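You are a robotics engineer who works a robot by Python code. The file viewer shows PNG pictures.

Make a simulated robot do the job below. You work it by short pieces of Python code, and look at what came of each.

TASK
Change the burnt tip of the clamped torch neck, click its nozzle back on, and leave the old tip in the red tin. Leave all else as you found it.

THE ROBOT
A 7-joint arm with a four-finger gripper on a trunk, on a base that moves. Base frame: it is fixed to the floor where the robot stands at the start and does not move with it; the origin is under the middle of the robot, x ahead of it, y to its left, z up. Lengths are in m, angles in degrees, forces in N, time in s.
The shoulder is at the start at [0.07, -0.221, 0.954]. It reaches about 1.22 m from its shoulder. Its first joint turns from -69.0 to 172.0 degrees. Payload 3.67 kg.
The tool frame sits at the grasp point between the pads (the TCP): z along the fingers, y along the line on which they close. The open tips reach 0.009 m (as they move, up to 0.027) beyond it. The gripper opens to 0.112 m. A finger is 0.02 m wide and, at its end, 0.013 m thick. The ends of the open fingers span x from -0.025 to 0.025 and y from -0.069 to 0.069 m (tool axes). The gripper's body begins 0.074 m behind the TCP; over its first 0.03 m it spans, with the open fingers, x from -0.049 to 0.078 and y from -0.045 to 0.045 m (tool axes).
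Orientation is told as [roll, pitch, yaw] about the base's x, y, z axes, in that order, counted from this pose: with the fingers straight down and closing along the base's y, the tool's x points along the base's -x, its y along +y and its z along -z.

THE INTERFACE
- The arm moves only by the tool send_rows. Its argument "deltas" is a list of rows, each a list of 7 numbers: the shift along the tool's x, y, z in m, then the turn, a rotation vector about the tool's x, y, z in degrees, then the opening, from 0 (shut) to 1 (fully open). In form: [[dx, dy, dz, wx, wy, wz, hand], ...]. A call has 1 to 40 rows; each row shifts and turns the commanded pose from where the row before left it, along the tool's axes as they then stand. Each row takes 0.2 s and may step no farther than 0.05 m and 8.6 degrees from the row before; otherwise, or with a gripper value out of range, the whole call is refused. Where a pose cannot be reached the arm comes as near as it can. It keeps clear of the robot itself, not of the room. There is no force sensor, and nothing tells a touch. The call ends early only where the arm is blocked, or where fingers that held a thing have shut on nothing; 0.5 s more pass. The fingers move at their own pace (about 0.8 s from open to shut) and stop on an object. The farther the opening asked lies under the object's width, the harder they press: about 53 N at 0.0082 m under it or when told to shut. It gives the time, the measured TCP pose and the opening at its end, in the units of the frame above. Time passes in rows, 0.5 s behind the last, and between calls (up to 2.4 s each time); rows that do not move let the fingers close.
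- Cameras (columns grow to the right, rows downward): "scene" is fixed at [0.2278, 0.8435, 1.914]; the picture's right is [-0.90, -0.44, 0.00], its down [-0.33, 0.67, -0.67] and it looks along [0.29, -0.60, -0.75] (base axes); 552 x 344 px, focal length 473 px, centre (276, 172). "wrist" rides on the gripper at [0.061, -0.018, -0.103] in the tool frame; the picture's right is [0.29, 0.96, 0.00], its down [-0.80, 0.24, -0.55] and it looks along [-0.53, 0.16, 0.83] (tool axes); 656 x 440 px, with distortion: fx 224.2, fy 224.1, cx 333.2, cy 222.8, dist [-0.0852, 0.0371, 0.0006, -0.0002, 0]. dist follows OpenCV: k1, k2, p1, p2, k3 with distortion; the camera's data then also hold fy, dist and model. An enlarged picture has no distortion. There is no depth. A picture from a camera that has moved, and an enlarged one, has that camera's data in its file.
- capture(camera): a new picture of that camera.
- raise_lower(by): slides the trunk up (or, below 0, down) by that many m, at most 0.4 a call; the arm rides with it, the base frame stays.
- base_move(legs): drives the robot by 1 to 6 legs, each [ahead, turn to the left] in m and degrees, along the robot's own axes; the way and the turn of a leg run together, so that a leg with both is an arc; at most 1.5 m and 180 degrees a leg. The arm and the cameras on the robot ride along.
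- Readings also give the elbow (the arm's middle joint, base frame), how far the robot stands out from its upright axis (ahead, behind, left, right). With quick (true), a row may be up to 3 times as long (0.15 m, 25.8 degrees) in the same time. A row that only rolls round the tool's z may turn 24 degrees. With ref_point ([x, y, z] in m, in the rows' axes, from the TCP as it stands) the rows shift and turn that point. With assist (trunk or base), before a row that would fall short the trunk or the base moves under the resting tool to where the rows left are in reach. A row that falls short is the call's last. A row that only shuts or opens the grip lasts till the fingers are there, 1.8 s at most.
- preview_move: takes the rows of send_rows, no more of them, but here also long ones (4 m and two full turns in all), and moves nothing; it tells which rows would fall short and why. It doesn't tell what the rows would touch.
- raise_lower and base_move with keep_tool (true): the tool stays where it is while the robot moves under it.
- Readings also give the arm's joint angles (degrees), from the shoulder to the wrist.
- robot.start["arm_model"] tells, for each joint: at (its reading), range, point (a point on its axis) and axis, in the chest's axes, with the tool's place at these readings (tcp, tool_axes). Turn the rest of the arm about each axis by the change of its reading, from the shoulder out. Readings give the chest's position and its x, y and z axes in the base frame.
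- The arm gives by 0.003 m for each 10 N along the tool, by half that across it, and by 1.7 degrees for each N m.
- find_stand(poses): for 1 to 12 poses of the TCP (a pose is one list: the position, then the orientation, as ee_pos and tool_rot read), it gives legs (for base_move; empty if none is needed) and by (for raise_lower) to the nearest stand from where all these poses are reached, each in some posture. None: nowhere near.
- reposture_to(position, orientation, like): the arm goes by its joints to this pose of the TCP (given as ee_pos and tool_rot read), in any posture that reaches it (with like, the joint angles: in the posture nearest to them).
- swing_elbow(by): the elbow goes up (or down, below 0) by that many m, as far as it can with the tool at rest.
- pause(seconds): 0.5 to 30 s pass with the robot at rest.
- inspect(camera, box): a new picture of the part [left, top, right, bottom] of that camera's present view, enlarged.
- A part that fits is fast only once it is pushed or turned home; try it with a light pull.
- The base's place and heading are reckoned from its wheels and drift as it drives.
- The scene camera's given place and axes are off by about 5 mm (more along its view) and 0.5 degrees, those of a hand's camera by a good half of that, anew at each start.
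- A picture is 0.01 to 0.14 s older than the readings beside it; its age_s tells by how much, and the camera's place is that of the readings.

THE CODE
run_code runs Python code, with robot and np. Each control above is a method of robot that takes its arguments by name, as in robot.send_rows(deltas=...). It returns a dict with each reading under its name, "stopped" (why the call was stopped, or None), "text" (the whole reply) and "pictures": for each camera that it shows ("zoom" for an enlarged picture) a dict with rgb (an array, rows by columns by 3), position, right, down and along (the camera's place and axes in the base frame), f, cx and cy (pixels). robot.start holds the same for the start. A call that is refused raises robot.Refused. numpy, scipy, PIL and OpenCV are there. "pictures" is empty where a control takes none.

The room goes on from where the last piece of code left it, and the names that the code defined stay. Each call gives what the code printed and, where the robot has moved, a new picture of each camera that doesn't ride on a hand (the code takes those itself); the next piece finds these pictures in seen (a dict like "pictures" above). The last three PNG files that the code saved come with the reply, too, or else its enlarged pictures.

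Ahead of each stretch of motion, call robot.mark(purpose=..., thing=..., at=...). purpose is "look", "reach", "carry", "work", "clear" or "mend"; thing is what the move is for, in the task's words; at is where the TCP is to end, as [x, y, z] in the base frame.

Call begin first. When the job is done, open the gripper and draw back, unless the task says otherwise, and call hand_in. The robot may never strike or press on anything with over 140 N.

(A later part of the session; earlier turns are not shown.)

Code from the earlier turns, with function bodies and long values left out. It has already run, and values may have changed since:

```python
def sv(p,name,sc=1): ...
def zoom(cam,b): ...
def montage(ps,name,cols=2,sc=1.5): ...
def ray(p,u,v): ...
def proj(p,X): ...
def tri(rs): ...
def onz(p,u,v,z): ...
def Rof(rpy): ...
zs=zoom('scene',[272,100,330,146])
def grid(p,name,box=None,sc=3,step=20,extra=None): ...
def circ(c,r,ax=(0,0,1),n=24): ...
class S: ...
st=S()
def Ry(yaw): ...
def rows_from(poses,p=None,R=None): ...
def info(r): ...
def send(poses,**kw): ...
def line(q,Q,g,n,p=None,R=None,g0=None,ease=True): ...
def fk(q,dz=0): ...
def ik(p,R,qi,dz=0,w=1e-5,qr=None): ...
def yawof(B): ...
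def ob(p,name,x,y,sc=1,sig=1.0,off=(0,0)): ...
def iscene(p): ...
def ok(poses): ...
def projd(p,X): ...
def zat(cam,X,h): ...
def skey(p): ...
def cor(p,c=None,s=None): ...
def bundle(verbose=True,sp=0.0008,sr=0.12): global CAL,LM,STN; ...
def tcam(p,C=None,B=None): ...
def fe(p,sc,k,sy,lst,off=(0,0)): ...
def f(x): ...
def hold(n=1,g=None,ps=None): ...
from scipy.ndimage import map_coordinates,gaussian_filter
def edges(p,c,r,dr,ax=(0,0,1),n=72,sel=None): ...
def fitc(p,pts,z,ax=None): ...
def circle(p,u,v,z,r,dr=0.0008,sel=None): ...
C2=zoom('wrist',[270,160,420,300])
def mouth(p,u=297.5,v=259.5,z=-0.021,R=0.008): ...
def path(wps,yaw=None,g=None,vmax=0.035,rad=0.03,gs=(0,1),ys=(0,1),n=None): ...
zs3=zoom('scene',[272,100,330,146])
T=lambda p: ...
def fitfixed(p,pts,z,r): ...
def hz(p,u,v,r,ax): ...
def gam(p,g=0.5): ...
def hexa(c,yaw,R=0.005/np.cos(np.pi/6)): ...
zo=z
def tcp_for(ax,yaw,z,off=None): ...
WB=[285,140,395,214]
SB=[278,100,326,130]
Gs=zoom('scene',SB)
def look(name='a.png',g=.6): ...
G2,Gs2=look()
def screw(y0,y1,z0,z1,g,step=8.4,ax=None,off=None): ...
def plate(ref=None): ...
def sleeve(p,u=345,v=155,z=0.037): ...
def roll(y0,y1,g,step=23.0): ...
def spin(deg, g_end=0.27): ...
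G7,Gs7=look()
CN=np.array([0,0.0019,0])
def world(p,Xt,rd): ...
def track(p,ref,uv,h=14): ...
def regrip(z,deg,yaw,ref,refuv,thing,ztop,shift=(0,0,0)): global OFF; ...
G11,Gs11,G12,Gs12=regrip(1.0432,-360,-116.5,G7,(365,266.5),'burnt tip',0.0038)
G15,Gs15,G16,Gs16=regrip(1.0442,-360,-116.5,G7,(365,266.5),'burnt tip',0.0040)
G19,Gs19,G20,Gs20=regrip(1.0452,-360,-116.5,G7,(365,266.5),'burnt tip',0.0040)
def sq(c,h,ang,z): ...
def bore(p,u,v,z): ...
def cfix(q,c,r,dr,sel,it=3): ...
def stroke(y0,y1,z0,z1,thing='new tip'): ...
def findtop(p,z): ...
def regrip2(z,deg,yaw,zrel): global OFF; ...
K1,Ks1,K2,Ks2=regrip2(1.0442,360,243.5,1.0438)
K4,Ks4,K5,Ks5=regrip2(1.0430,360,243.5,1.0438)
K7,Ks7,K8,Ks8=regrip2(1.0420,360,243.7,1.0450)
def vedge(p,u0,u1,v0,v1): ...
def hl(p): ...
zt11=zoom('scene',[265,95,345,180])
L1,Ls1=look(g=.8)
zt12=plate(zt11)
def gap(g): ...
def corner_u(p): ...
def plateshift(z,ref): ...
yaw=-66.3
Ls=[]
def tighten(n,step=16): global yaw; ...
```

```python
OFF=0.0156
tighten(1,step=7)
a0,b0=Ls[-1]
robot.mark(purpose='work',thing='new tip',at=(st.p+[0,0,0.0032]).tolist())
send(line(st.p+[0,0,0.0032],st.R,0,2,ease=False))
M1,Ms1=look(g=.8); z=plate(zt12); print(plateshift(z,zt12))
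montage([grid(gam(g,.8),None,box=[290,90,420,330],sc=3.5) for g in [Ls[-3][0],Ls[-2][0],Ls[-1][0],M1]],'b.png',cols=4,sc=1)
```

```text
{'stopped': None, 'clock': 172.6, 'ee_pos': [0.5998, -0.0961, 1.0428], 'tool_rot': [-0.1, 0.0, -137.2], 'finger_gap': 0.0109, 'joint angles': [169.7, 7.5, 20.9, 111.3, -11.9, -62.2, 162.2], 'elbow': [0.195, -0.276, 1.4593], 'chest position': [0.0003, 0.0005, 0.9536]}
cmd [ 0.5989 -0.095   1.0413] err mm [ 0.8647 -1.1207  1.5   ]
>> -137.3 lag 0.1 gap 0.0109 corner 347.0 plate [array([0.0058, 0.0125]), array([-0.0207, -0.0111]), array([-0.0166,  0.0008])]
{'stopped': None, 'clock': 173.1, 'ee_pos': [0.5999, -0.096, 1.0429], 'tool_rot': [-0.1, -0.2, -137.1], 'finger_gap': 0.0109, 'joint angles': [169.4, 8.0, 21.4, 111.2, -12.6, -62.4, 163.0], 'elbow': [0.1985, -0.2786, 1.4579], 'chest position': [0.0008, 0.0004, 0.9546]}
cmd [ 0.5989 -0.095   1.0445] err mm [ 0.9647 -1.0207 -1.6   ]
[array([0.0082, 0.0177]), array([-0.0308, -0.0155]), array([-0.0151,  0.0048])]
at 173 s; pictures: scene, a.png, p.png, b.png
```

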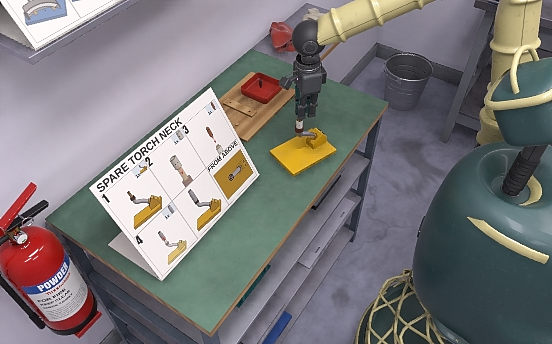

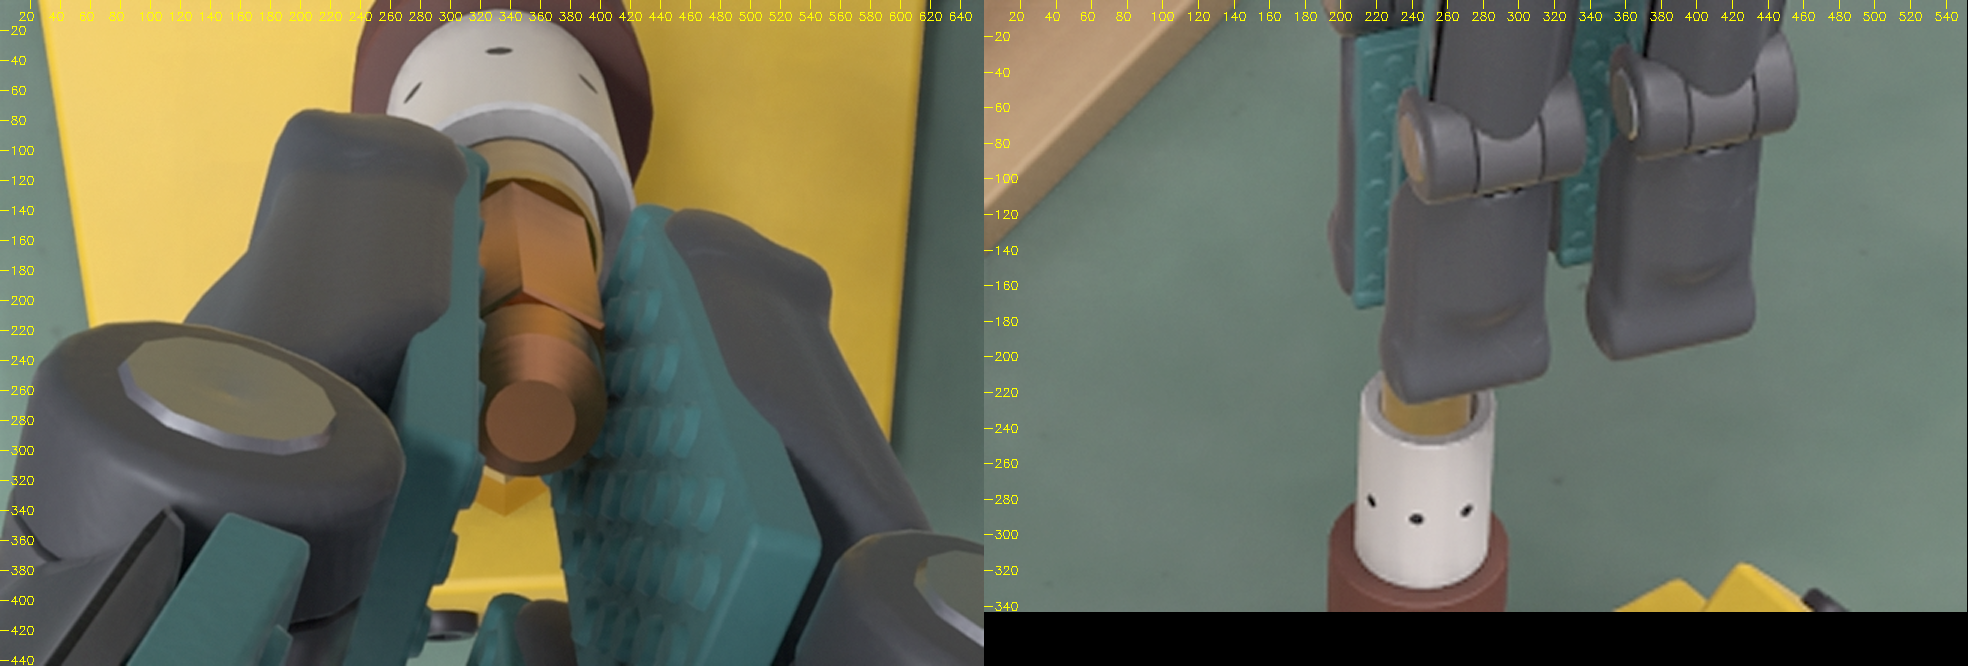

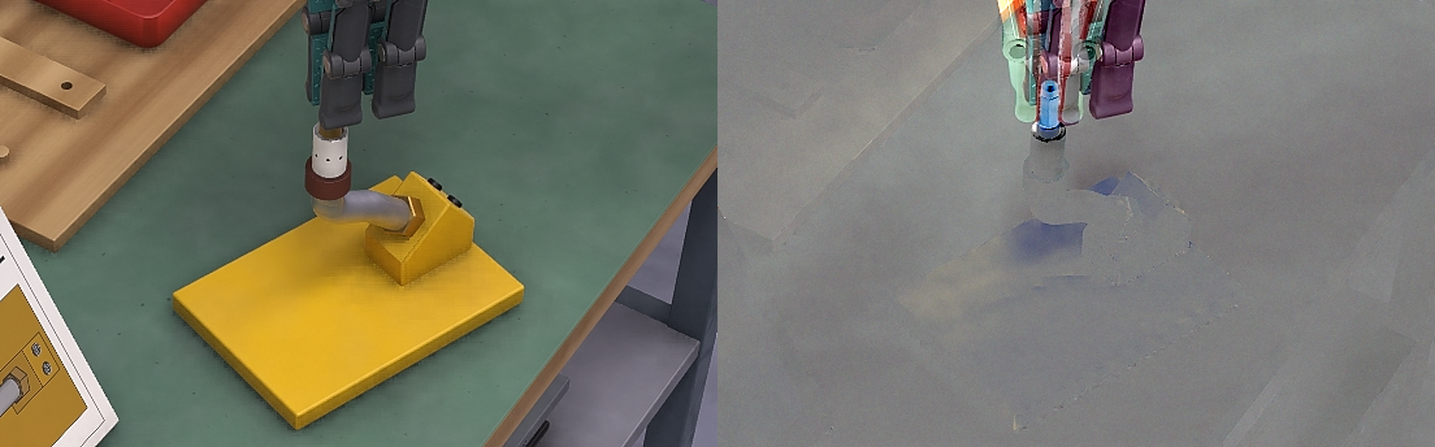

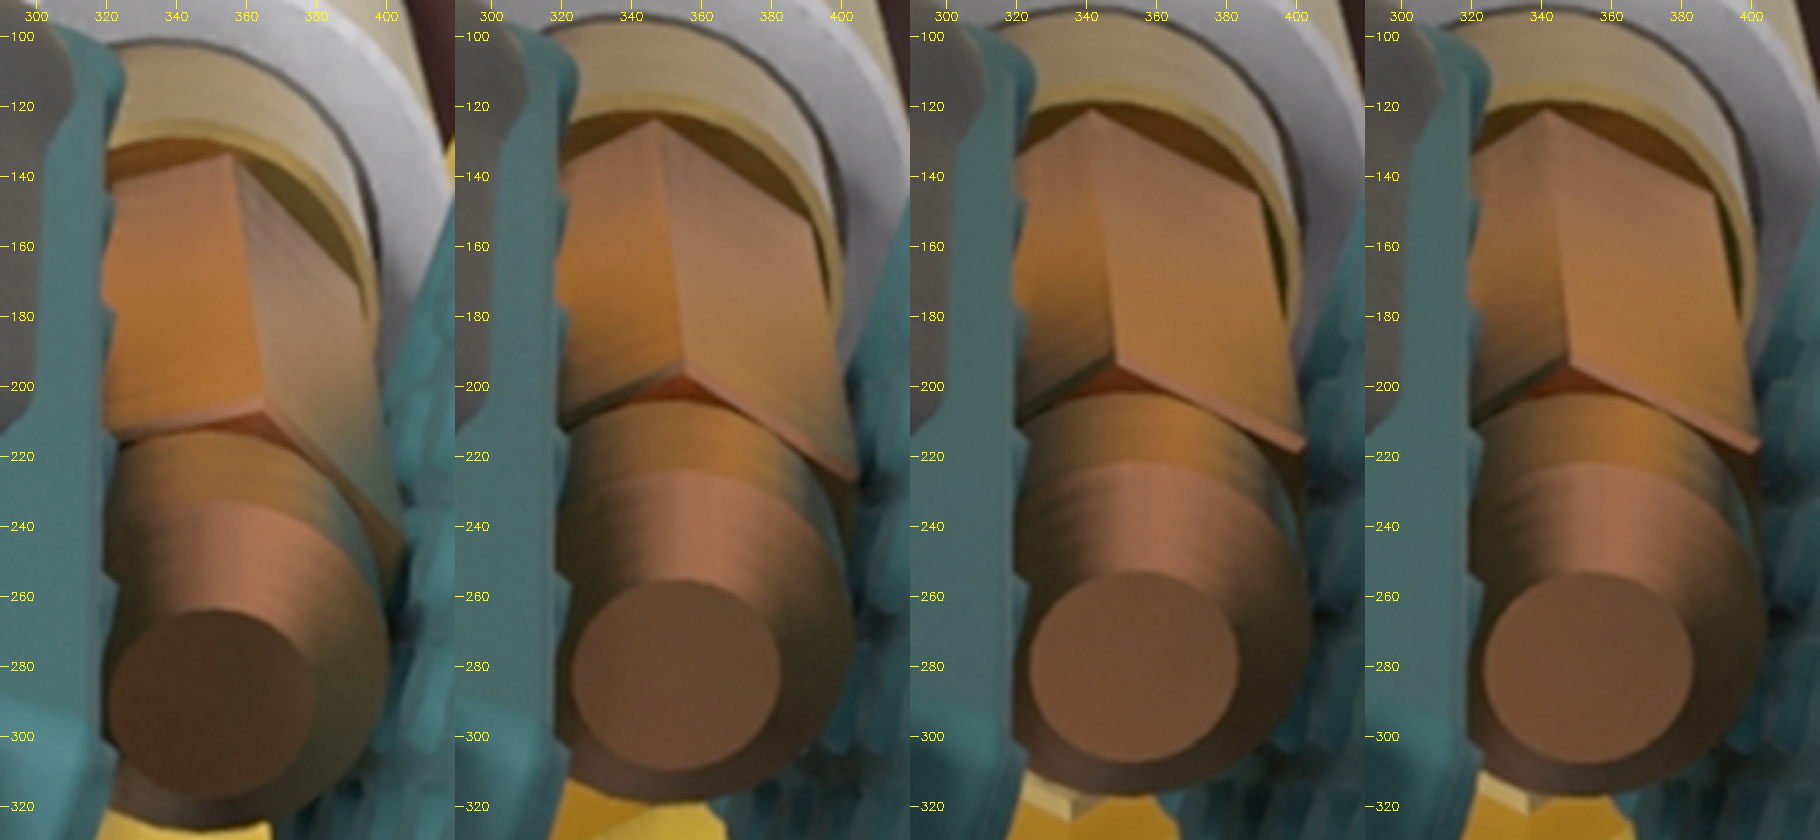

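```python
robot.mark(purpose='clear',thing='new tip',at=(st.p+[0,0,0.05]).tolist())
send(hold(1,0.30))
st.p=0.5*(st.p+np.array(st.r['ee_pos']))
t=np.array([0.9217,-0.1254,0.911])
ps=path([st.p+[0,0,0.06],[0.75,-0.145,1.085],[t[0],t[1],1.01],[t[0],t[1],0.975]],yaw=-40,g=0.42,rad=0.025,ys=(0.09,0.98),gs=(0.2,0.6),n=19)
print(np.abs(np.array(rows_from(ps))).max(0)); ok(ps)
for p in ps[:6]: print(p[0],yawof(p[1]))
robot.mark(purpose='reach',thing='nozzle',at=t.tolist())
send(ps)
N1=zoom('wrist',WB); Ns=zoom('scene',SB); print(gap(Gs),gap(Ns))
montage([grid(N1,None,sc=1.5),grid(gam(Ns,.7),None,sc=1.78)],'a.png',sc=1)
montage([grid(gam(g,.6),None,box=[205,100,295,300],sc=5) for g in (Gs,Ns)],'b.png',cols=2,sc=1)
```

```text
{'stopped': None, 'clock': 173.8, 'ee_pos': [0.6002, -0.0959, 1.0474], 'tool_rot': [-0.1, -0.2, -137.1], 'finger_gap': 0.0336, 'joint angles': [169.5, 8.1, 21.4, 110.8, -12.6, -63.0, 162.9], 'elbow': [0.1966, -0.2802, 1.4594], 'chest position': [0.0004, 0.0005, 0.9547]}
cmd [ 0.5989 -0.095   1.0445] err mm [ 1.2647 -0.9207  2.9   ]
[0.0096 0.0307 0.018  0.     0.     8.0492 0.42  ]
[ 0.5996 -0.0954  1.0532] -137.3
[ 0.5996 -0.0954  1.0655] -137.3
[ 0.5996 -0.0955  1.0823] -137.3
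[ 0.6074 -0.098   1.1003] -132.5391695647972
[ 0.6296 -0.1053  1.1018] -126.40264099821279
[ 0.6547 -0.1136  1.0983] -119.57754610935196
{'stopped': None, 'clock': 177.9, 'ee_pos': [0.9219, -0.1257, 0.9768], 'tool_rot': [0.1, 0.1, -40.0], 'finger_gap': 0.047, 'joint angles': [128.0, 14.9, 42.5, 63.2, -41.0, -81.1, 68.2], 'elbow': [0.488, -0.3304, 1.2427], 'chest position': [0.0002, -0.0011, 0.9536]}
cmd [ 0.9217 -0.1254  0.975 ] err mm [ 0.2 -0.3  1.8]
(np.float64(250.66), np.float64(221.05), np.float64(113.92), np.float64(107.13)) (np.float64(249.01), np.float64(224.12), np.float64(116.37), np.float64(107.75))
at 178 s; pictures: scene, a.png, b.png
```

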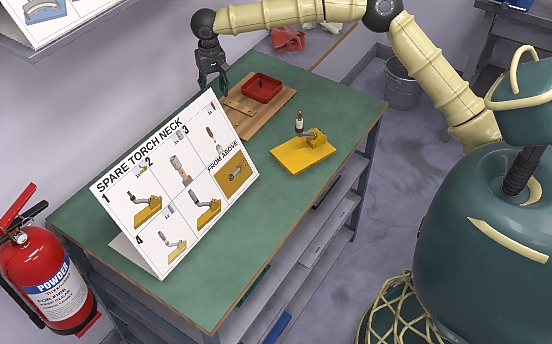

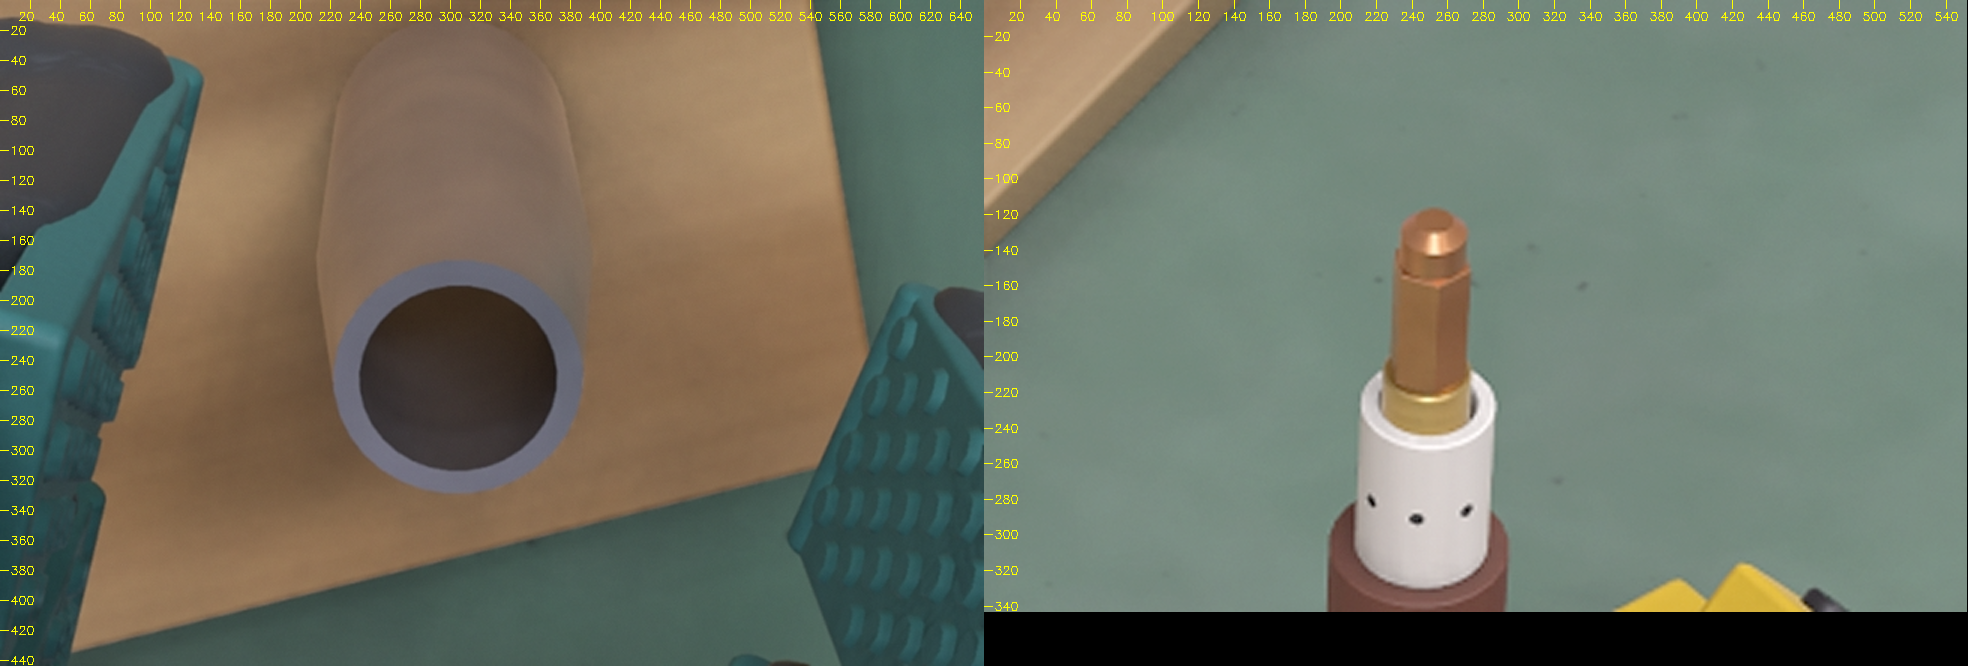

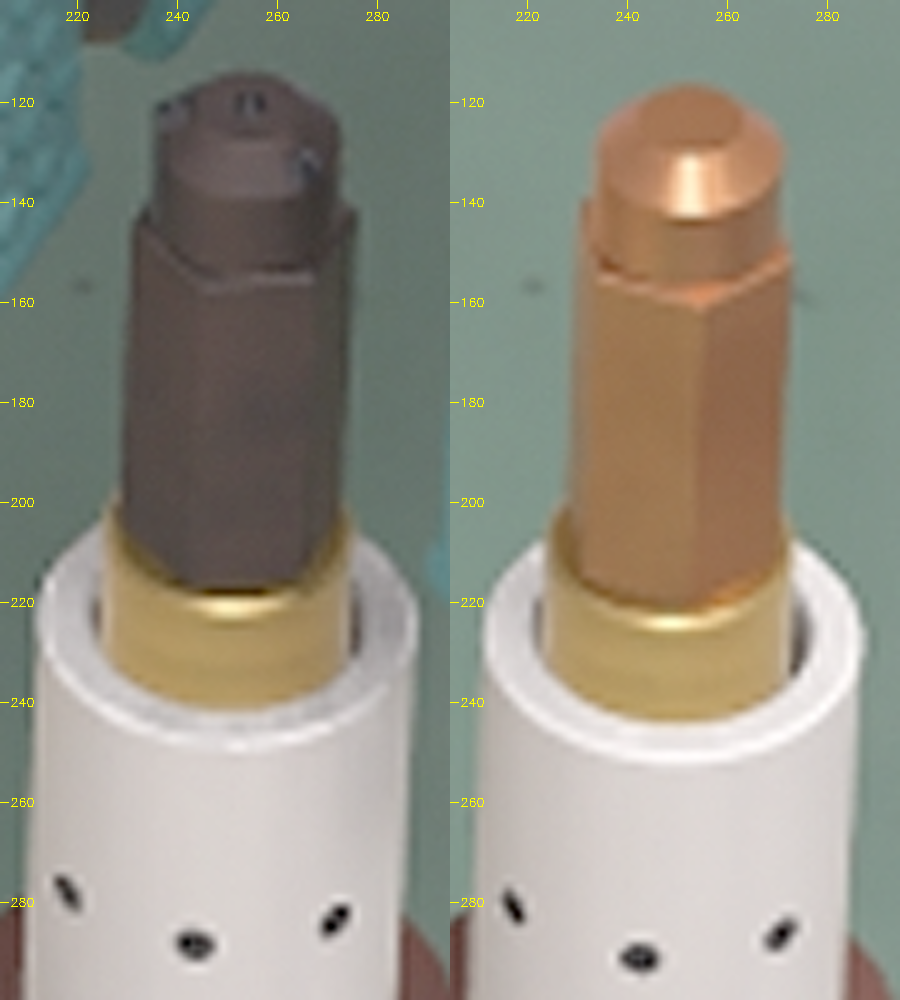

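```python
zn=zoom('scene',[290,106,312,120])
montage([grid(gam(g,.6),None,box=[195,110,320,330],sc=5,step=10) for g in (zo,zn)],'a.png',cols=2,sc=1)
for g in (zo,zn):
    print([round(x,2) for x in (vedge(g,258,266,115,133),vedge(g,252,260,292,309))])
zs4=zoom('scene',[272,100,330,146])
for g in (zs3,zs4):
    print([round(x,2) for x in (vedge(g,267,272,70,81),vedge(g,264,269,152,161))])
print(mouth(N1,305,251,0.045))
```

```text
[np.float64(122.37), np.float64(300.99)]
[np.float64(127.33), np.float64(305.91)]
[np.float64(74.26), np.float64(157.62)]
[np.float64(76.11), np.float64(159.1)]
(array([0.0004, 0.0027, 0.0461]), np.float64(4.2174138083755225e-06))
at 178 s; pictures: a.png
```

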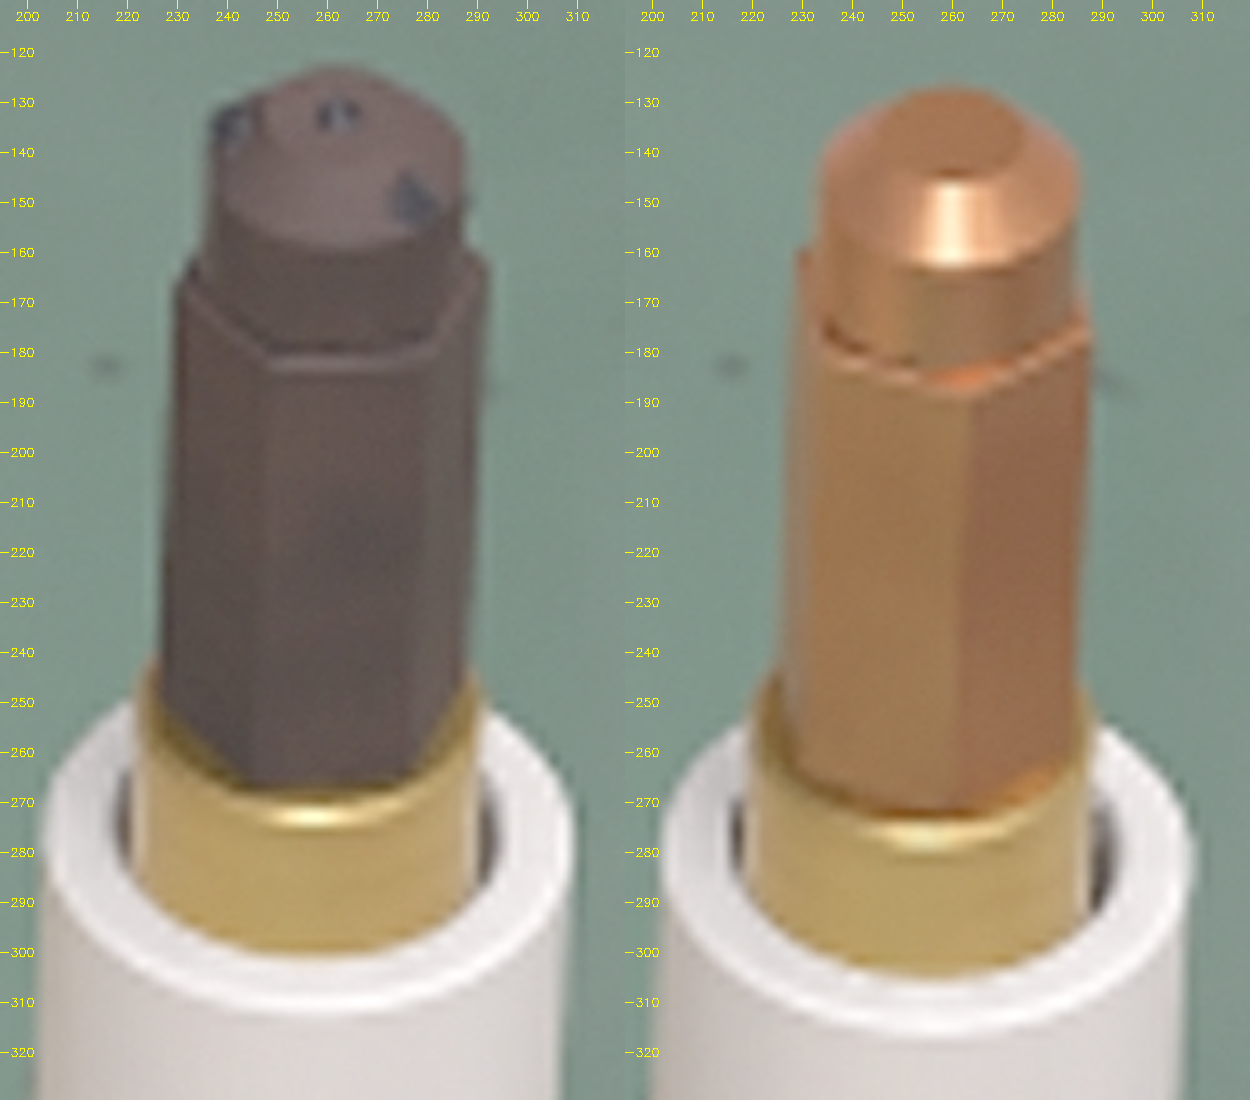

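```python
t=st.p+st.R@[0.0003,0.0007,0.064]
robot.mark(purpose='reach',thing='nozzle',at=t.tolist())
send(line(t,st.R,0.33,5))
MB=[270,160,420,300]
N2=zoom('wrist',MB); m,e=mouth(N2,297,250,-0.019); print(m,e)
if e<3e-5 and np.abs(m[:2]-CN[:2]).max()<0.002:
    t=st.p+st.R@np.r_[m[:2]-CN[:2],0]
    send([(t,st.R,0.26),(t,st.R,0.22),(t,st.R,0.10)])
    N3=zoom('wrist',MB); print(mouth(N3,297,250,-0.019))
    montage([grid(N2,None,sc=1.5),grid(N3,None,sc=1.5)],'a.png',sc=1)
```

```text
{'stopped': None, 'clock': 179.4, 'ee_pos': [0.9218, -0.1258, 0.9104], 'tool_rot': [0.0, 0.1, -40.0], 'finger_gap': 0.0368, 'joint angles': [125.0, 16.0, 42.3, 66.8, -43.4, -76.0, 70.1], 'elbow': [0.4991, -0.3399, 1.2218], 'chest position': [0.001, -0.001, 0.954]}
cmd [ 0.9219 -0.1247  0.911 ] err mm [-0.1201 -1.1291 -0.6   ]
[ 0.001   0.0021 -0.0199] 1.040007431970559e-05
{'stopped': None, 'clock': 180.2, 'ee_pos': [0.9212, -0.125, 0.9115], 'tool_rot': [0.1, 0.1, -40.1], 'finger_gap': 0.0228, 'joint angles': [125.1, 15.9, 42.3, 66.9, -43.3, -76.0, 70.2], 'elbow': [0.4991, -0.3401, 1.2244], 'chest position': [0.001, -0.0009, 0.954]}
cmd [ 0.9213 -0.1239  0.911 ] err mm [-0.13   -1.1208  0.5   ]
(array([-0.    ,  0.0019, -0.0195]), np.float64(6.082083130887726e-06))
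at 180 s; pictures: scene, a.png
```

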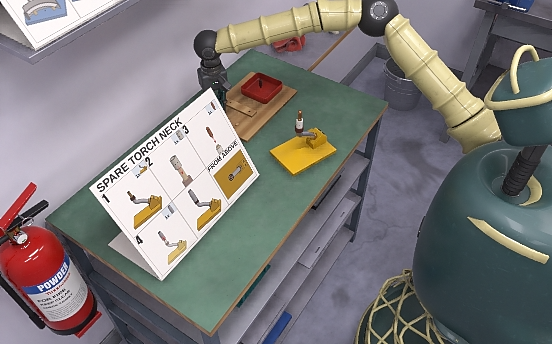

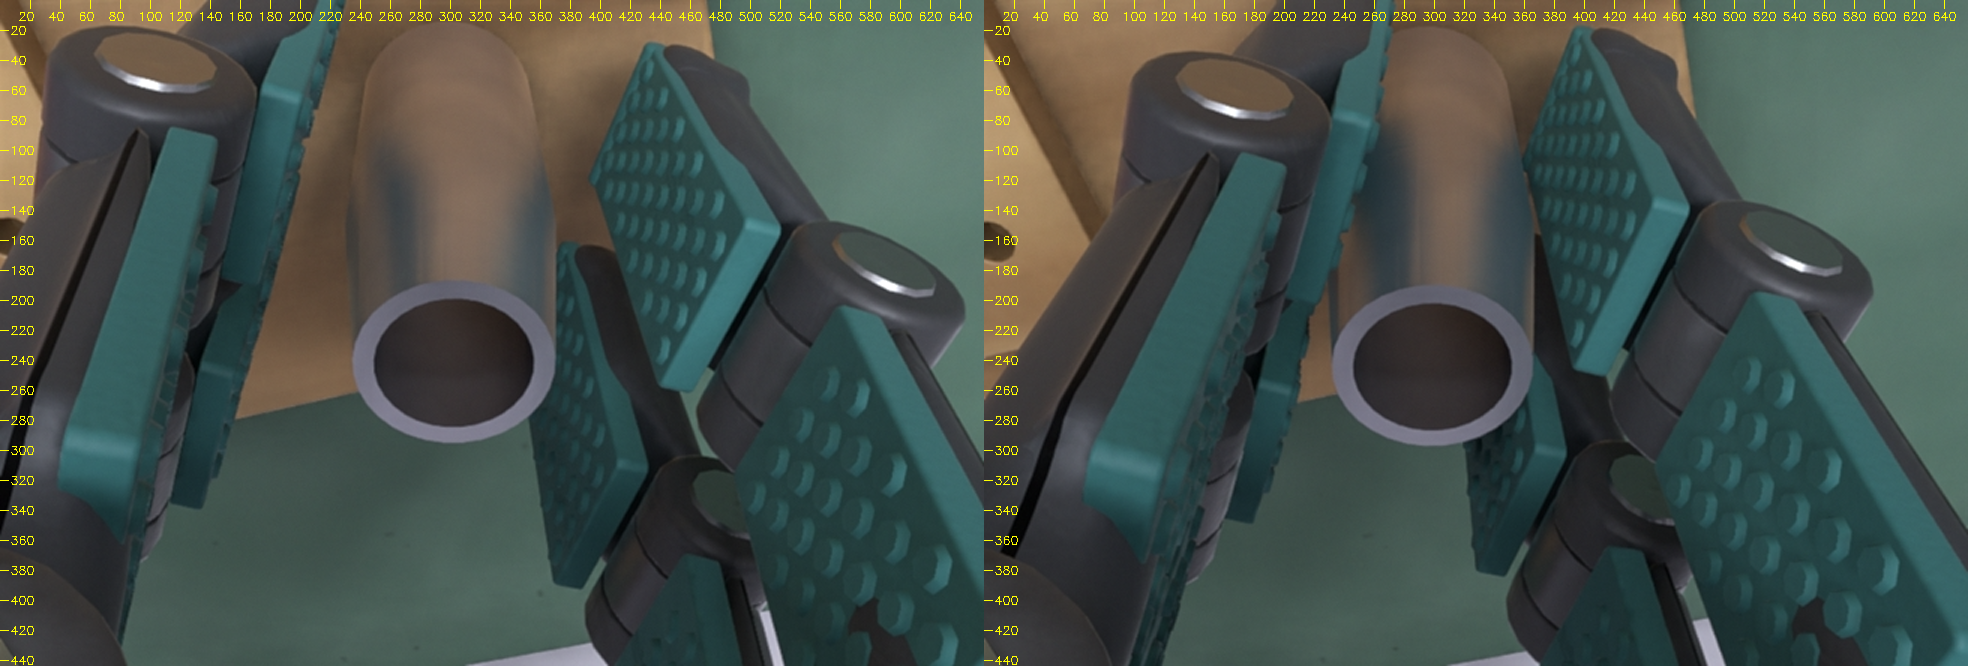

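```python
st.p=st.p+[0,-0.0007,0]
t=np.array([0.6102,-0.0846,1.060])
p0=st.p.copy(); pre=[(p0+[0,0,0.005],st.R,0.1),(p0+[0,0,0.015],st.R,0.1)]; st.p=pre[-1][0].copy()
ps=pre+path([[p0[0],p0[1],1.02],[0.72,-0.12,1.122],[t[0],t[1],1.128],t],yaw=0,rad=0.025,ys=(0.1,0.7),n=22); st.p=p0; ps+=hold(1,ps=ps)
for p in ps[-9:]: print(p[0])
print(np.abs(np.array(rows_from(ps))).max(0)); ok(ps)
robot.mark(purpose='carry',thing='nozzle',at=[t[0],t[1],1.025])
send(ps)
FB=[275,120,385,194]
O1=zoom('wrist',FB); Os1=zoom('scene',SB); print(mouth(zoom('wrist',MB),297,246,-0.0195))
grid(gam(O1,.8),'a.png',box=[260,150,500,420],sc=4); grid(gam(Os1,.7),'b.png',box=[150,120,350,344],sc=4);
```

```text
[ 0.6732 -0.1049  1.1246]
[ 0.648  -0.0968  1.1259]
[ 0.6249 -0.0893  1.126 ]
[ 0.6111 -0.0849  1.1116]
[ 0.6102 -0.0846  1.0931]
[ 0.6102 -0.0846  1.0779]
[ 0.6102 -0.0846  1.0668]
[ 0.6102 -0.0846  1.06  ]
[ 0.6102 -0.0846  1.06  ]
[0.0286 0.012  0.0221 0.     0.     4.2324 0.1   ]
{'stopped': None, 'clock': 185.3, 'ee_pos': [0.6086, -0.0854, 1.0603], 'tool_rot': [-0.1, 0.2, -0.1], 'finger_gap': 0.0228, 'joint angles': [149.9, 31.0, 53.1, 108.3, -42.7, -79.7, 55.8], 'elbow': [0.3193, -0.4659, 1.3412], 'chest position': [0.0011, -0.001, 0.9543]}
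cmd [ 0.6102 -0.0846  1.06  ] err mm [-1.6 -0.8  0.3]
(array([ 0.0001,  0.0018, -0.0196]), np.float64(3.807556140001875e-06))
at 185 s; pictures: scene, a.png, b.png
```

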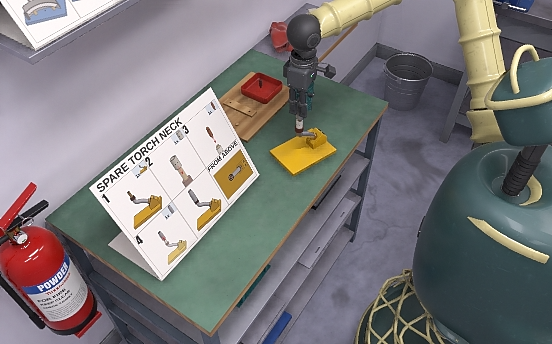

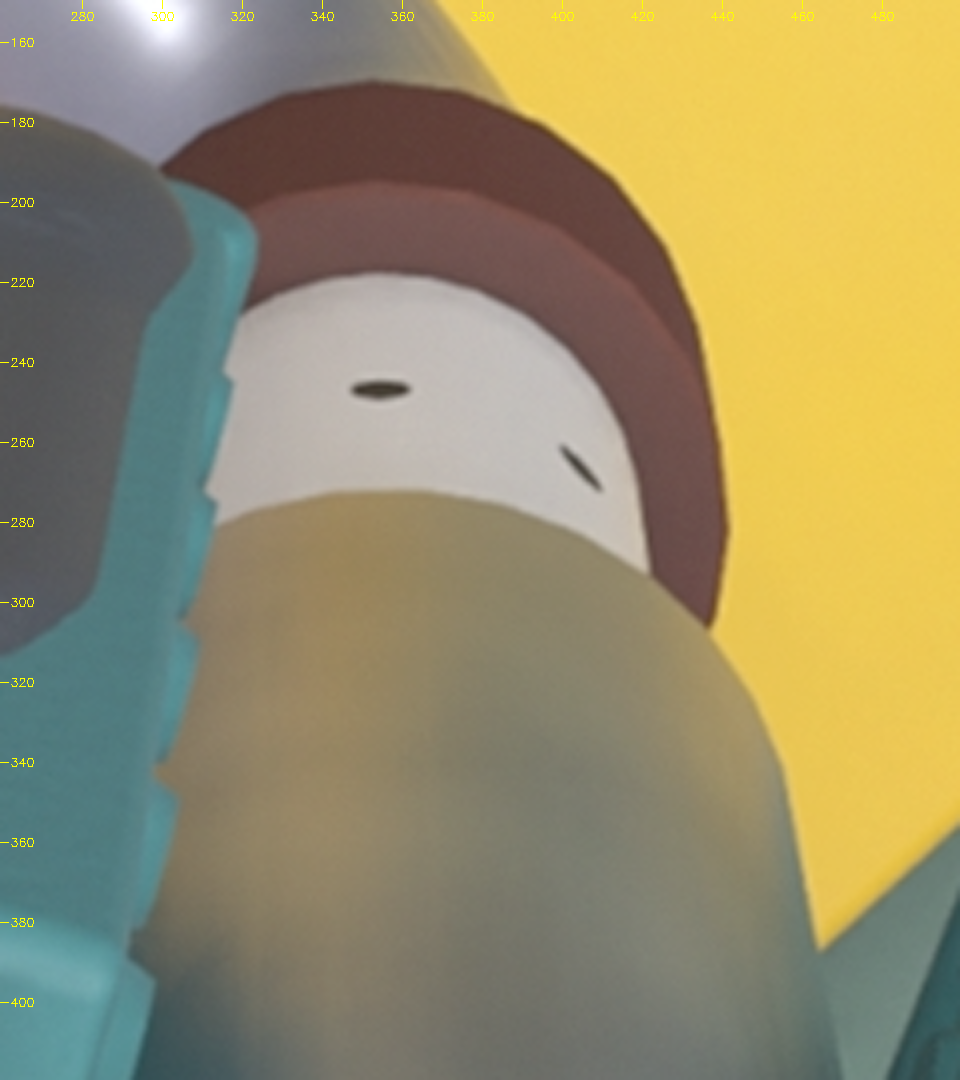

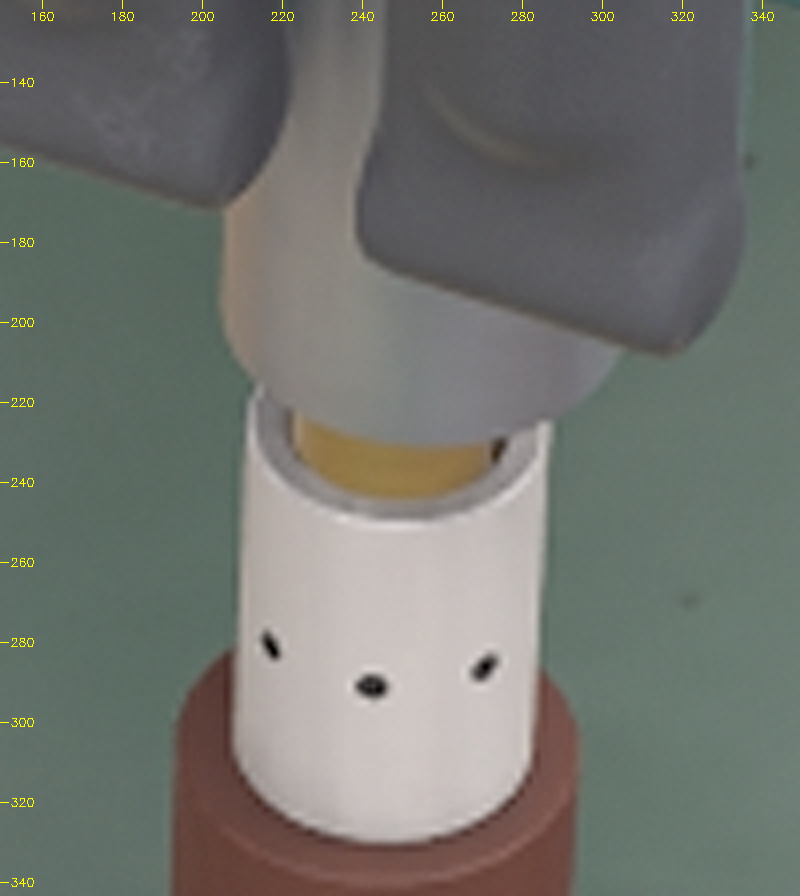

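```python
def align(p,ztcp):
    q=T(p); zr=ztcp-0.9772
    cf,e1,_=cfix(q,np.array([0.0,0.0019,0.0475]),0.0124,0.0005,lambda a:20<a<110)
    c0=np.array([-0.0008,0.0021,zr])
    cs,e2,_=cfix(q,c0,0.0093,0.0012,lambda a:25<a<115)
    cr,e3,_=cfix(q,cs+[0,0,0.013],0.0125,0.0008,lambda a:15<a<115)
    print('foot',cf*1e3,e1,'sleeve',cs*1e3,e2,'ring',cr*1e3,e3)
    return grid(gam(q,.8),None,box=[260,150,500,420],sc=3.3,extra=[circ(cf,.0124),circ(cs,.0093),circ(cr,.0125)])
A=align(O1,1.060)
qs=cor(Os1); cs=onz(qs,249.1,226.3,1.0047); print(cs)
cn,e,_=cfix(qs,np.r_[cs[:2]+[-0.001,-0.0005],1.0125],0.0124,0.0008,lambda a:185<a<335); print(cn,(cs-cn)*1e3,e)
B=grid(gam(qs,.7),None,box=[150,120,350,344],sc=4,extra=[circ(cs,.0093),circ(cn,.0124)])
montage([A,B],'a.png',sc=1)
```

```text
foot [-0.2086  2.0033 47.5   ] 1.8763674792879326e-05 sleeve [-1.3917  2.3189 82.8   ] 1.0073977058698905e-05 ring [-1.3276  2.2834 95.8   ] 2.6855332395691808e-05
[ 0.6104 -0.0823  1.0047]
[ 0.6099 -0.0822  1.0125] [ 0.5344 -0.033  -7.8   ] 9.884709278515022e-05
at 185 s; pictures: a.png
```

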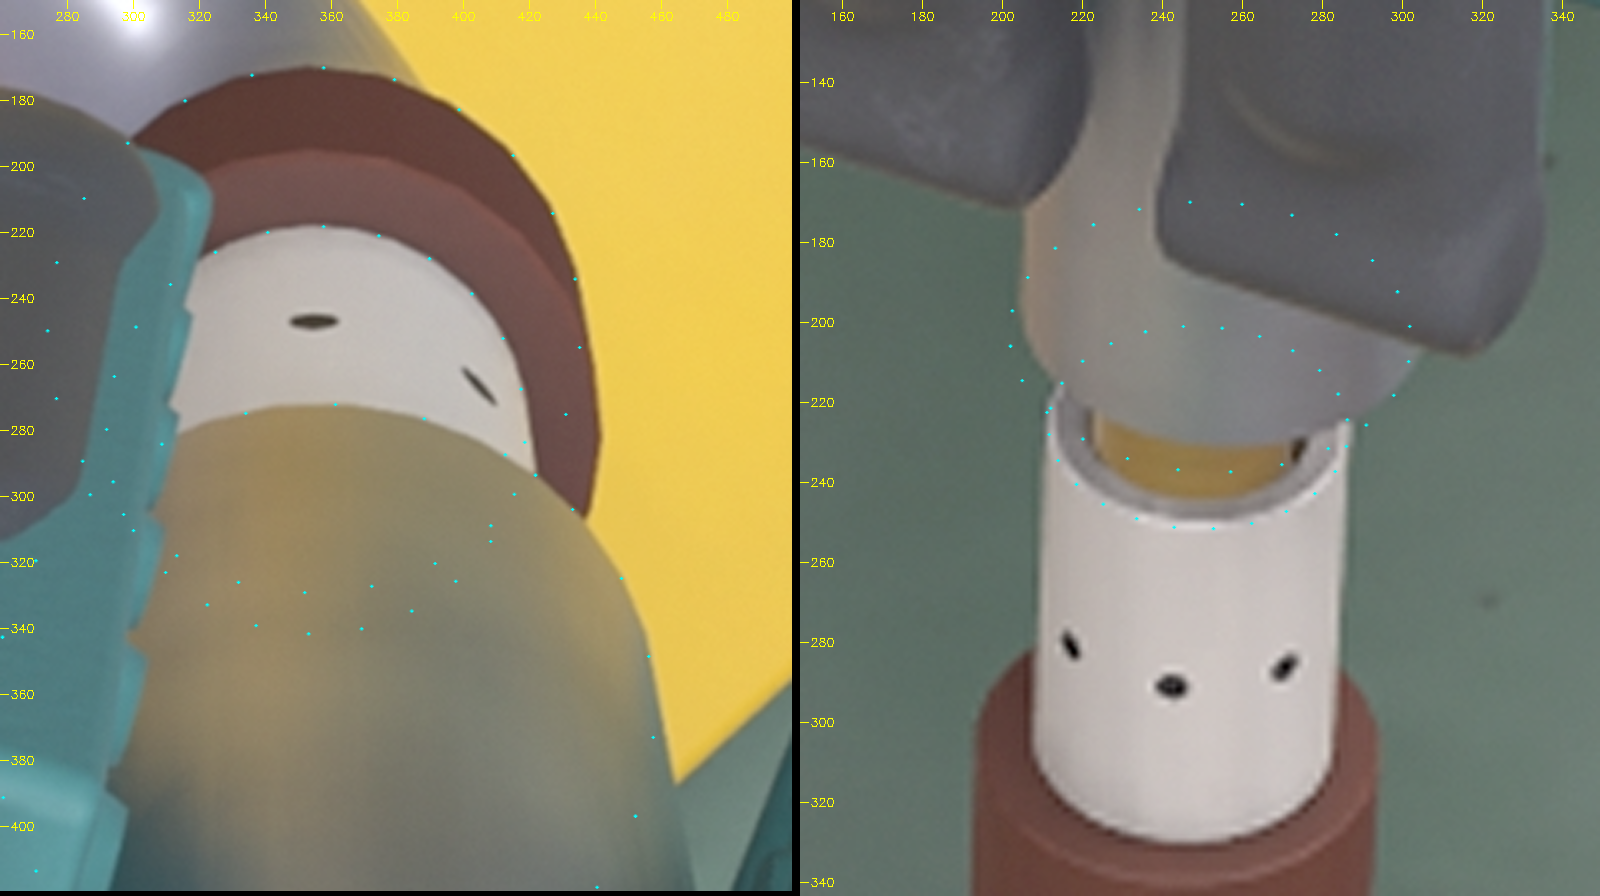

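```python
NA=st.p[:2]+[0.0011,0.0003]
robot.mark(purpose='carry',thing='nozzle',at=[0.6102,-0.085,1.025])
send([(np.r_[NA,z],Ry(0),0.1) for z in (1.058,1.055,1.0525,1.050,1.047,1.043,1.039)])
O2=zoom('wrist',FB); Os2=zoom('scene',SB); print(mouth(zoom('wrist',MB),297,246,-0.0195))
try: A=align(O2,1.039)
except Exception as e: A=grid(O2,None,sc=1.5)
montage([A,grid(gam(Os2,.7),None,box=[150,120,350,344],sc=4)],'a.png',sc=1)
```

```text
{'stopped': None, 'clock': 187.1, 'ee_pos': [0.6097, -0.084, 1.0408], 'tool_rot': [0.0, 0.2, -0.1], 'finger_gap': 0.0228, 'joint angles': [148.9, 31.2, 52.7, 109.5, -43.9, -78.0, 56.4], 'elbow': [0.3281, -0.468, 1.3372], 'chest position': [0.0008, -0.0009, 0.9542]}
cmd [ 0.6113 -0.0843  1.039 ] err mm [-1.6  0.3  1.8]
(array([ 0.    ,  0.0019, -0.0196]), np.float64(4.181249127332282e-06))
foot [-0.1937  2.027  47.5   ] 1.7526838983432554e-05 sleeve [ 0.1555  1.6123 61.8   ] 6.879927109520664e-06 ring [ 0.6413  1.4903 74.8   ] 2.7580780783362582e-05
at 187 s; pictures: scene, a.png
```

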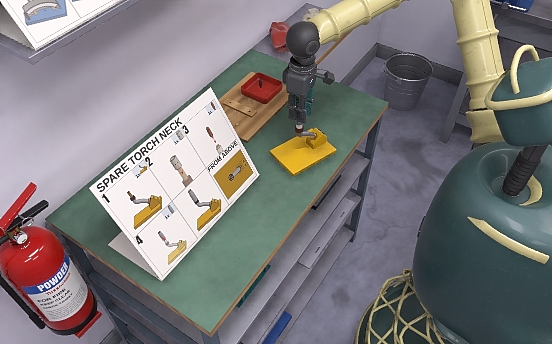

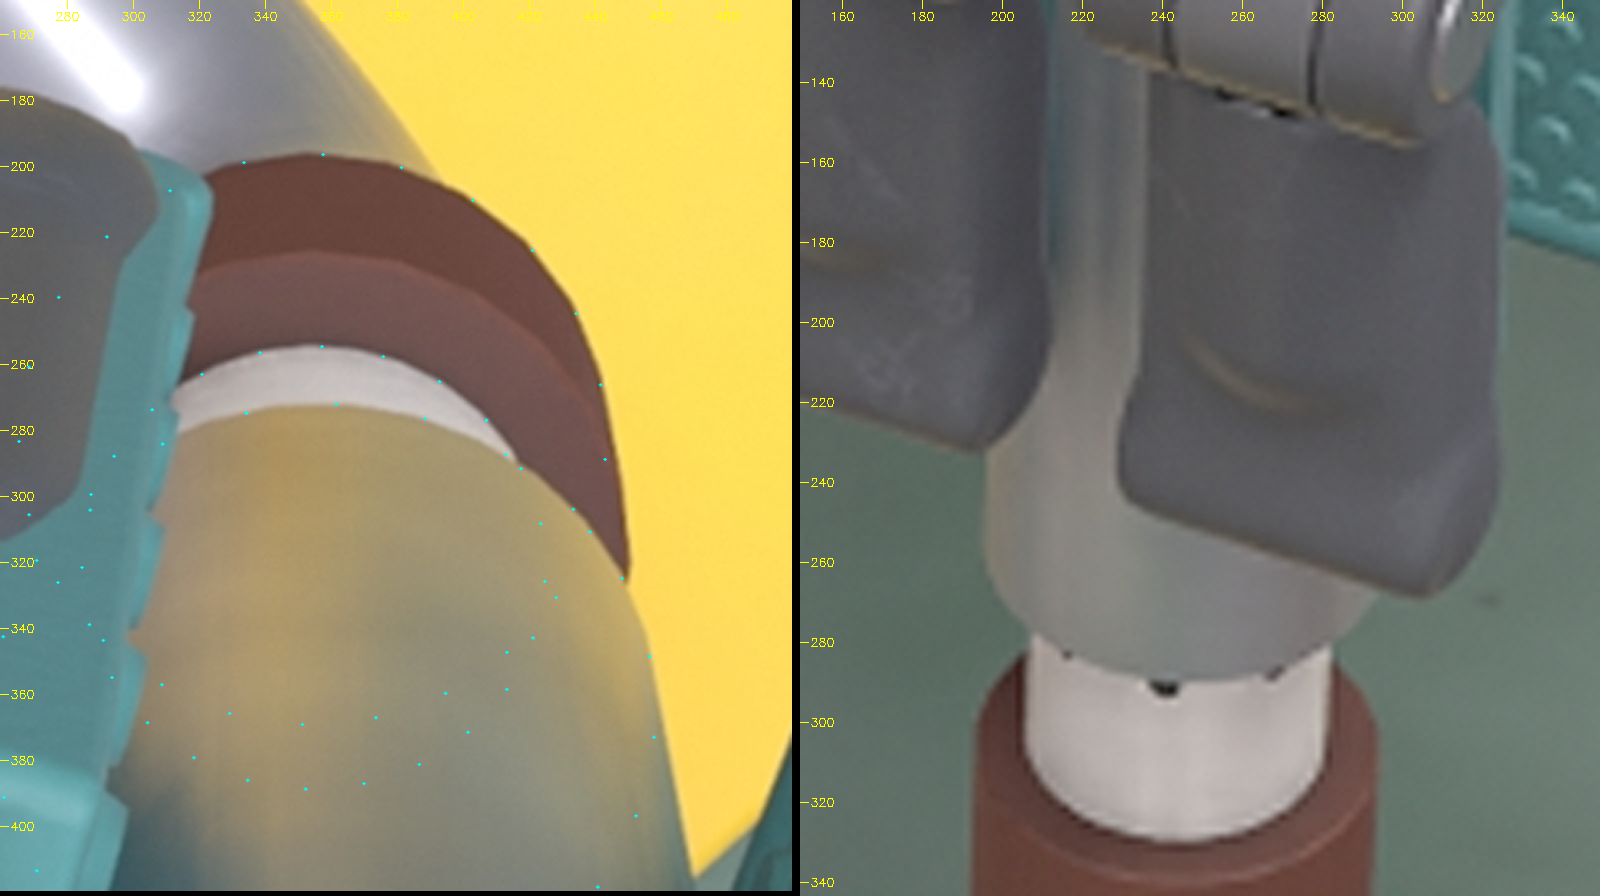

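```python
NA=NA+[-0.0001,-0.0003]
robot.mark(purpose='work',thing='nozzle',at=[0.6100,-0.0846,1.0245])
send([(np.r_[NA,z],Ry(0),0.1) for z in (1.035,1.031,1.0275,1.025,1.0225,1.020,1.018,1.0165)])
O3=zoom('wrist',FB); Os3=zoom('scene',SB); Om3=zoom('wrist',MB); print(mouth(Om3,297,246,-0.0195)); zs5=zoom('scene',[272,100,330,146])
montage([grid(gam(O3,.8),None,box=[260,150,500,420],sc=2.6),grid(gam(zs5,.7),None,box=[210,140,320,270],sc=5.5),grid(gam(zs,.7),None,box=[210,140,320,270],sc=5.5)],'a.png',cols=3,sc=1)
montage([grid(gam(Om3,.6),None,sc=1.5),grid(gam(C2,.6),None,sc=1.5)],'b.png',sc=1)
```

```text
{'stopped': None, 'clock': 189.0, 'ee_pos': [0.6101, -0.0831, 1.024], 'tool_rot': [0.1, -0.1, 0.0], 'finger_gap': 0.0228, 'joint angles': [148.5, 31.0, 51.7, 110.8, -44.7, -76.1, 56.8], 'elbow': [0.3279, -0.4649, 1.3335], 'chest position': [-0.0003, 0.0003, 0.9549]}
cmd [ 0.6112 -0.0846  1.0165] err mm [-1.1  1.5  7.5]
(array([ 0.0001,  0.0018, -0.0196]), np.float64(8.86638368368612e-06))
at 189 s; pictures: scene, a.png, b.png
```

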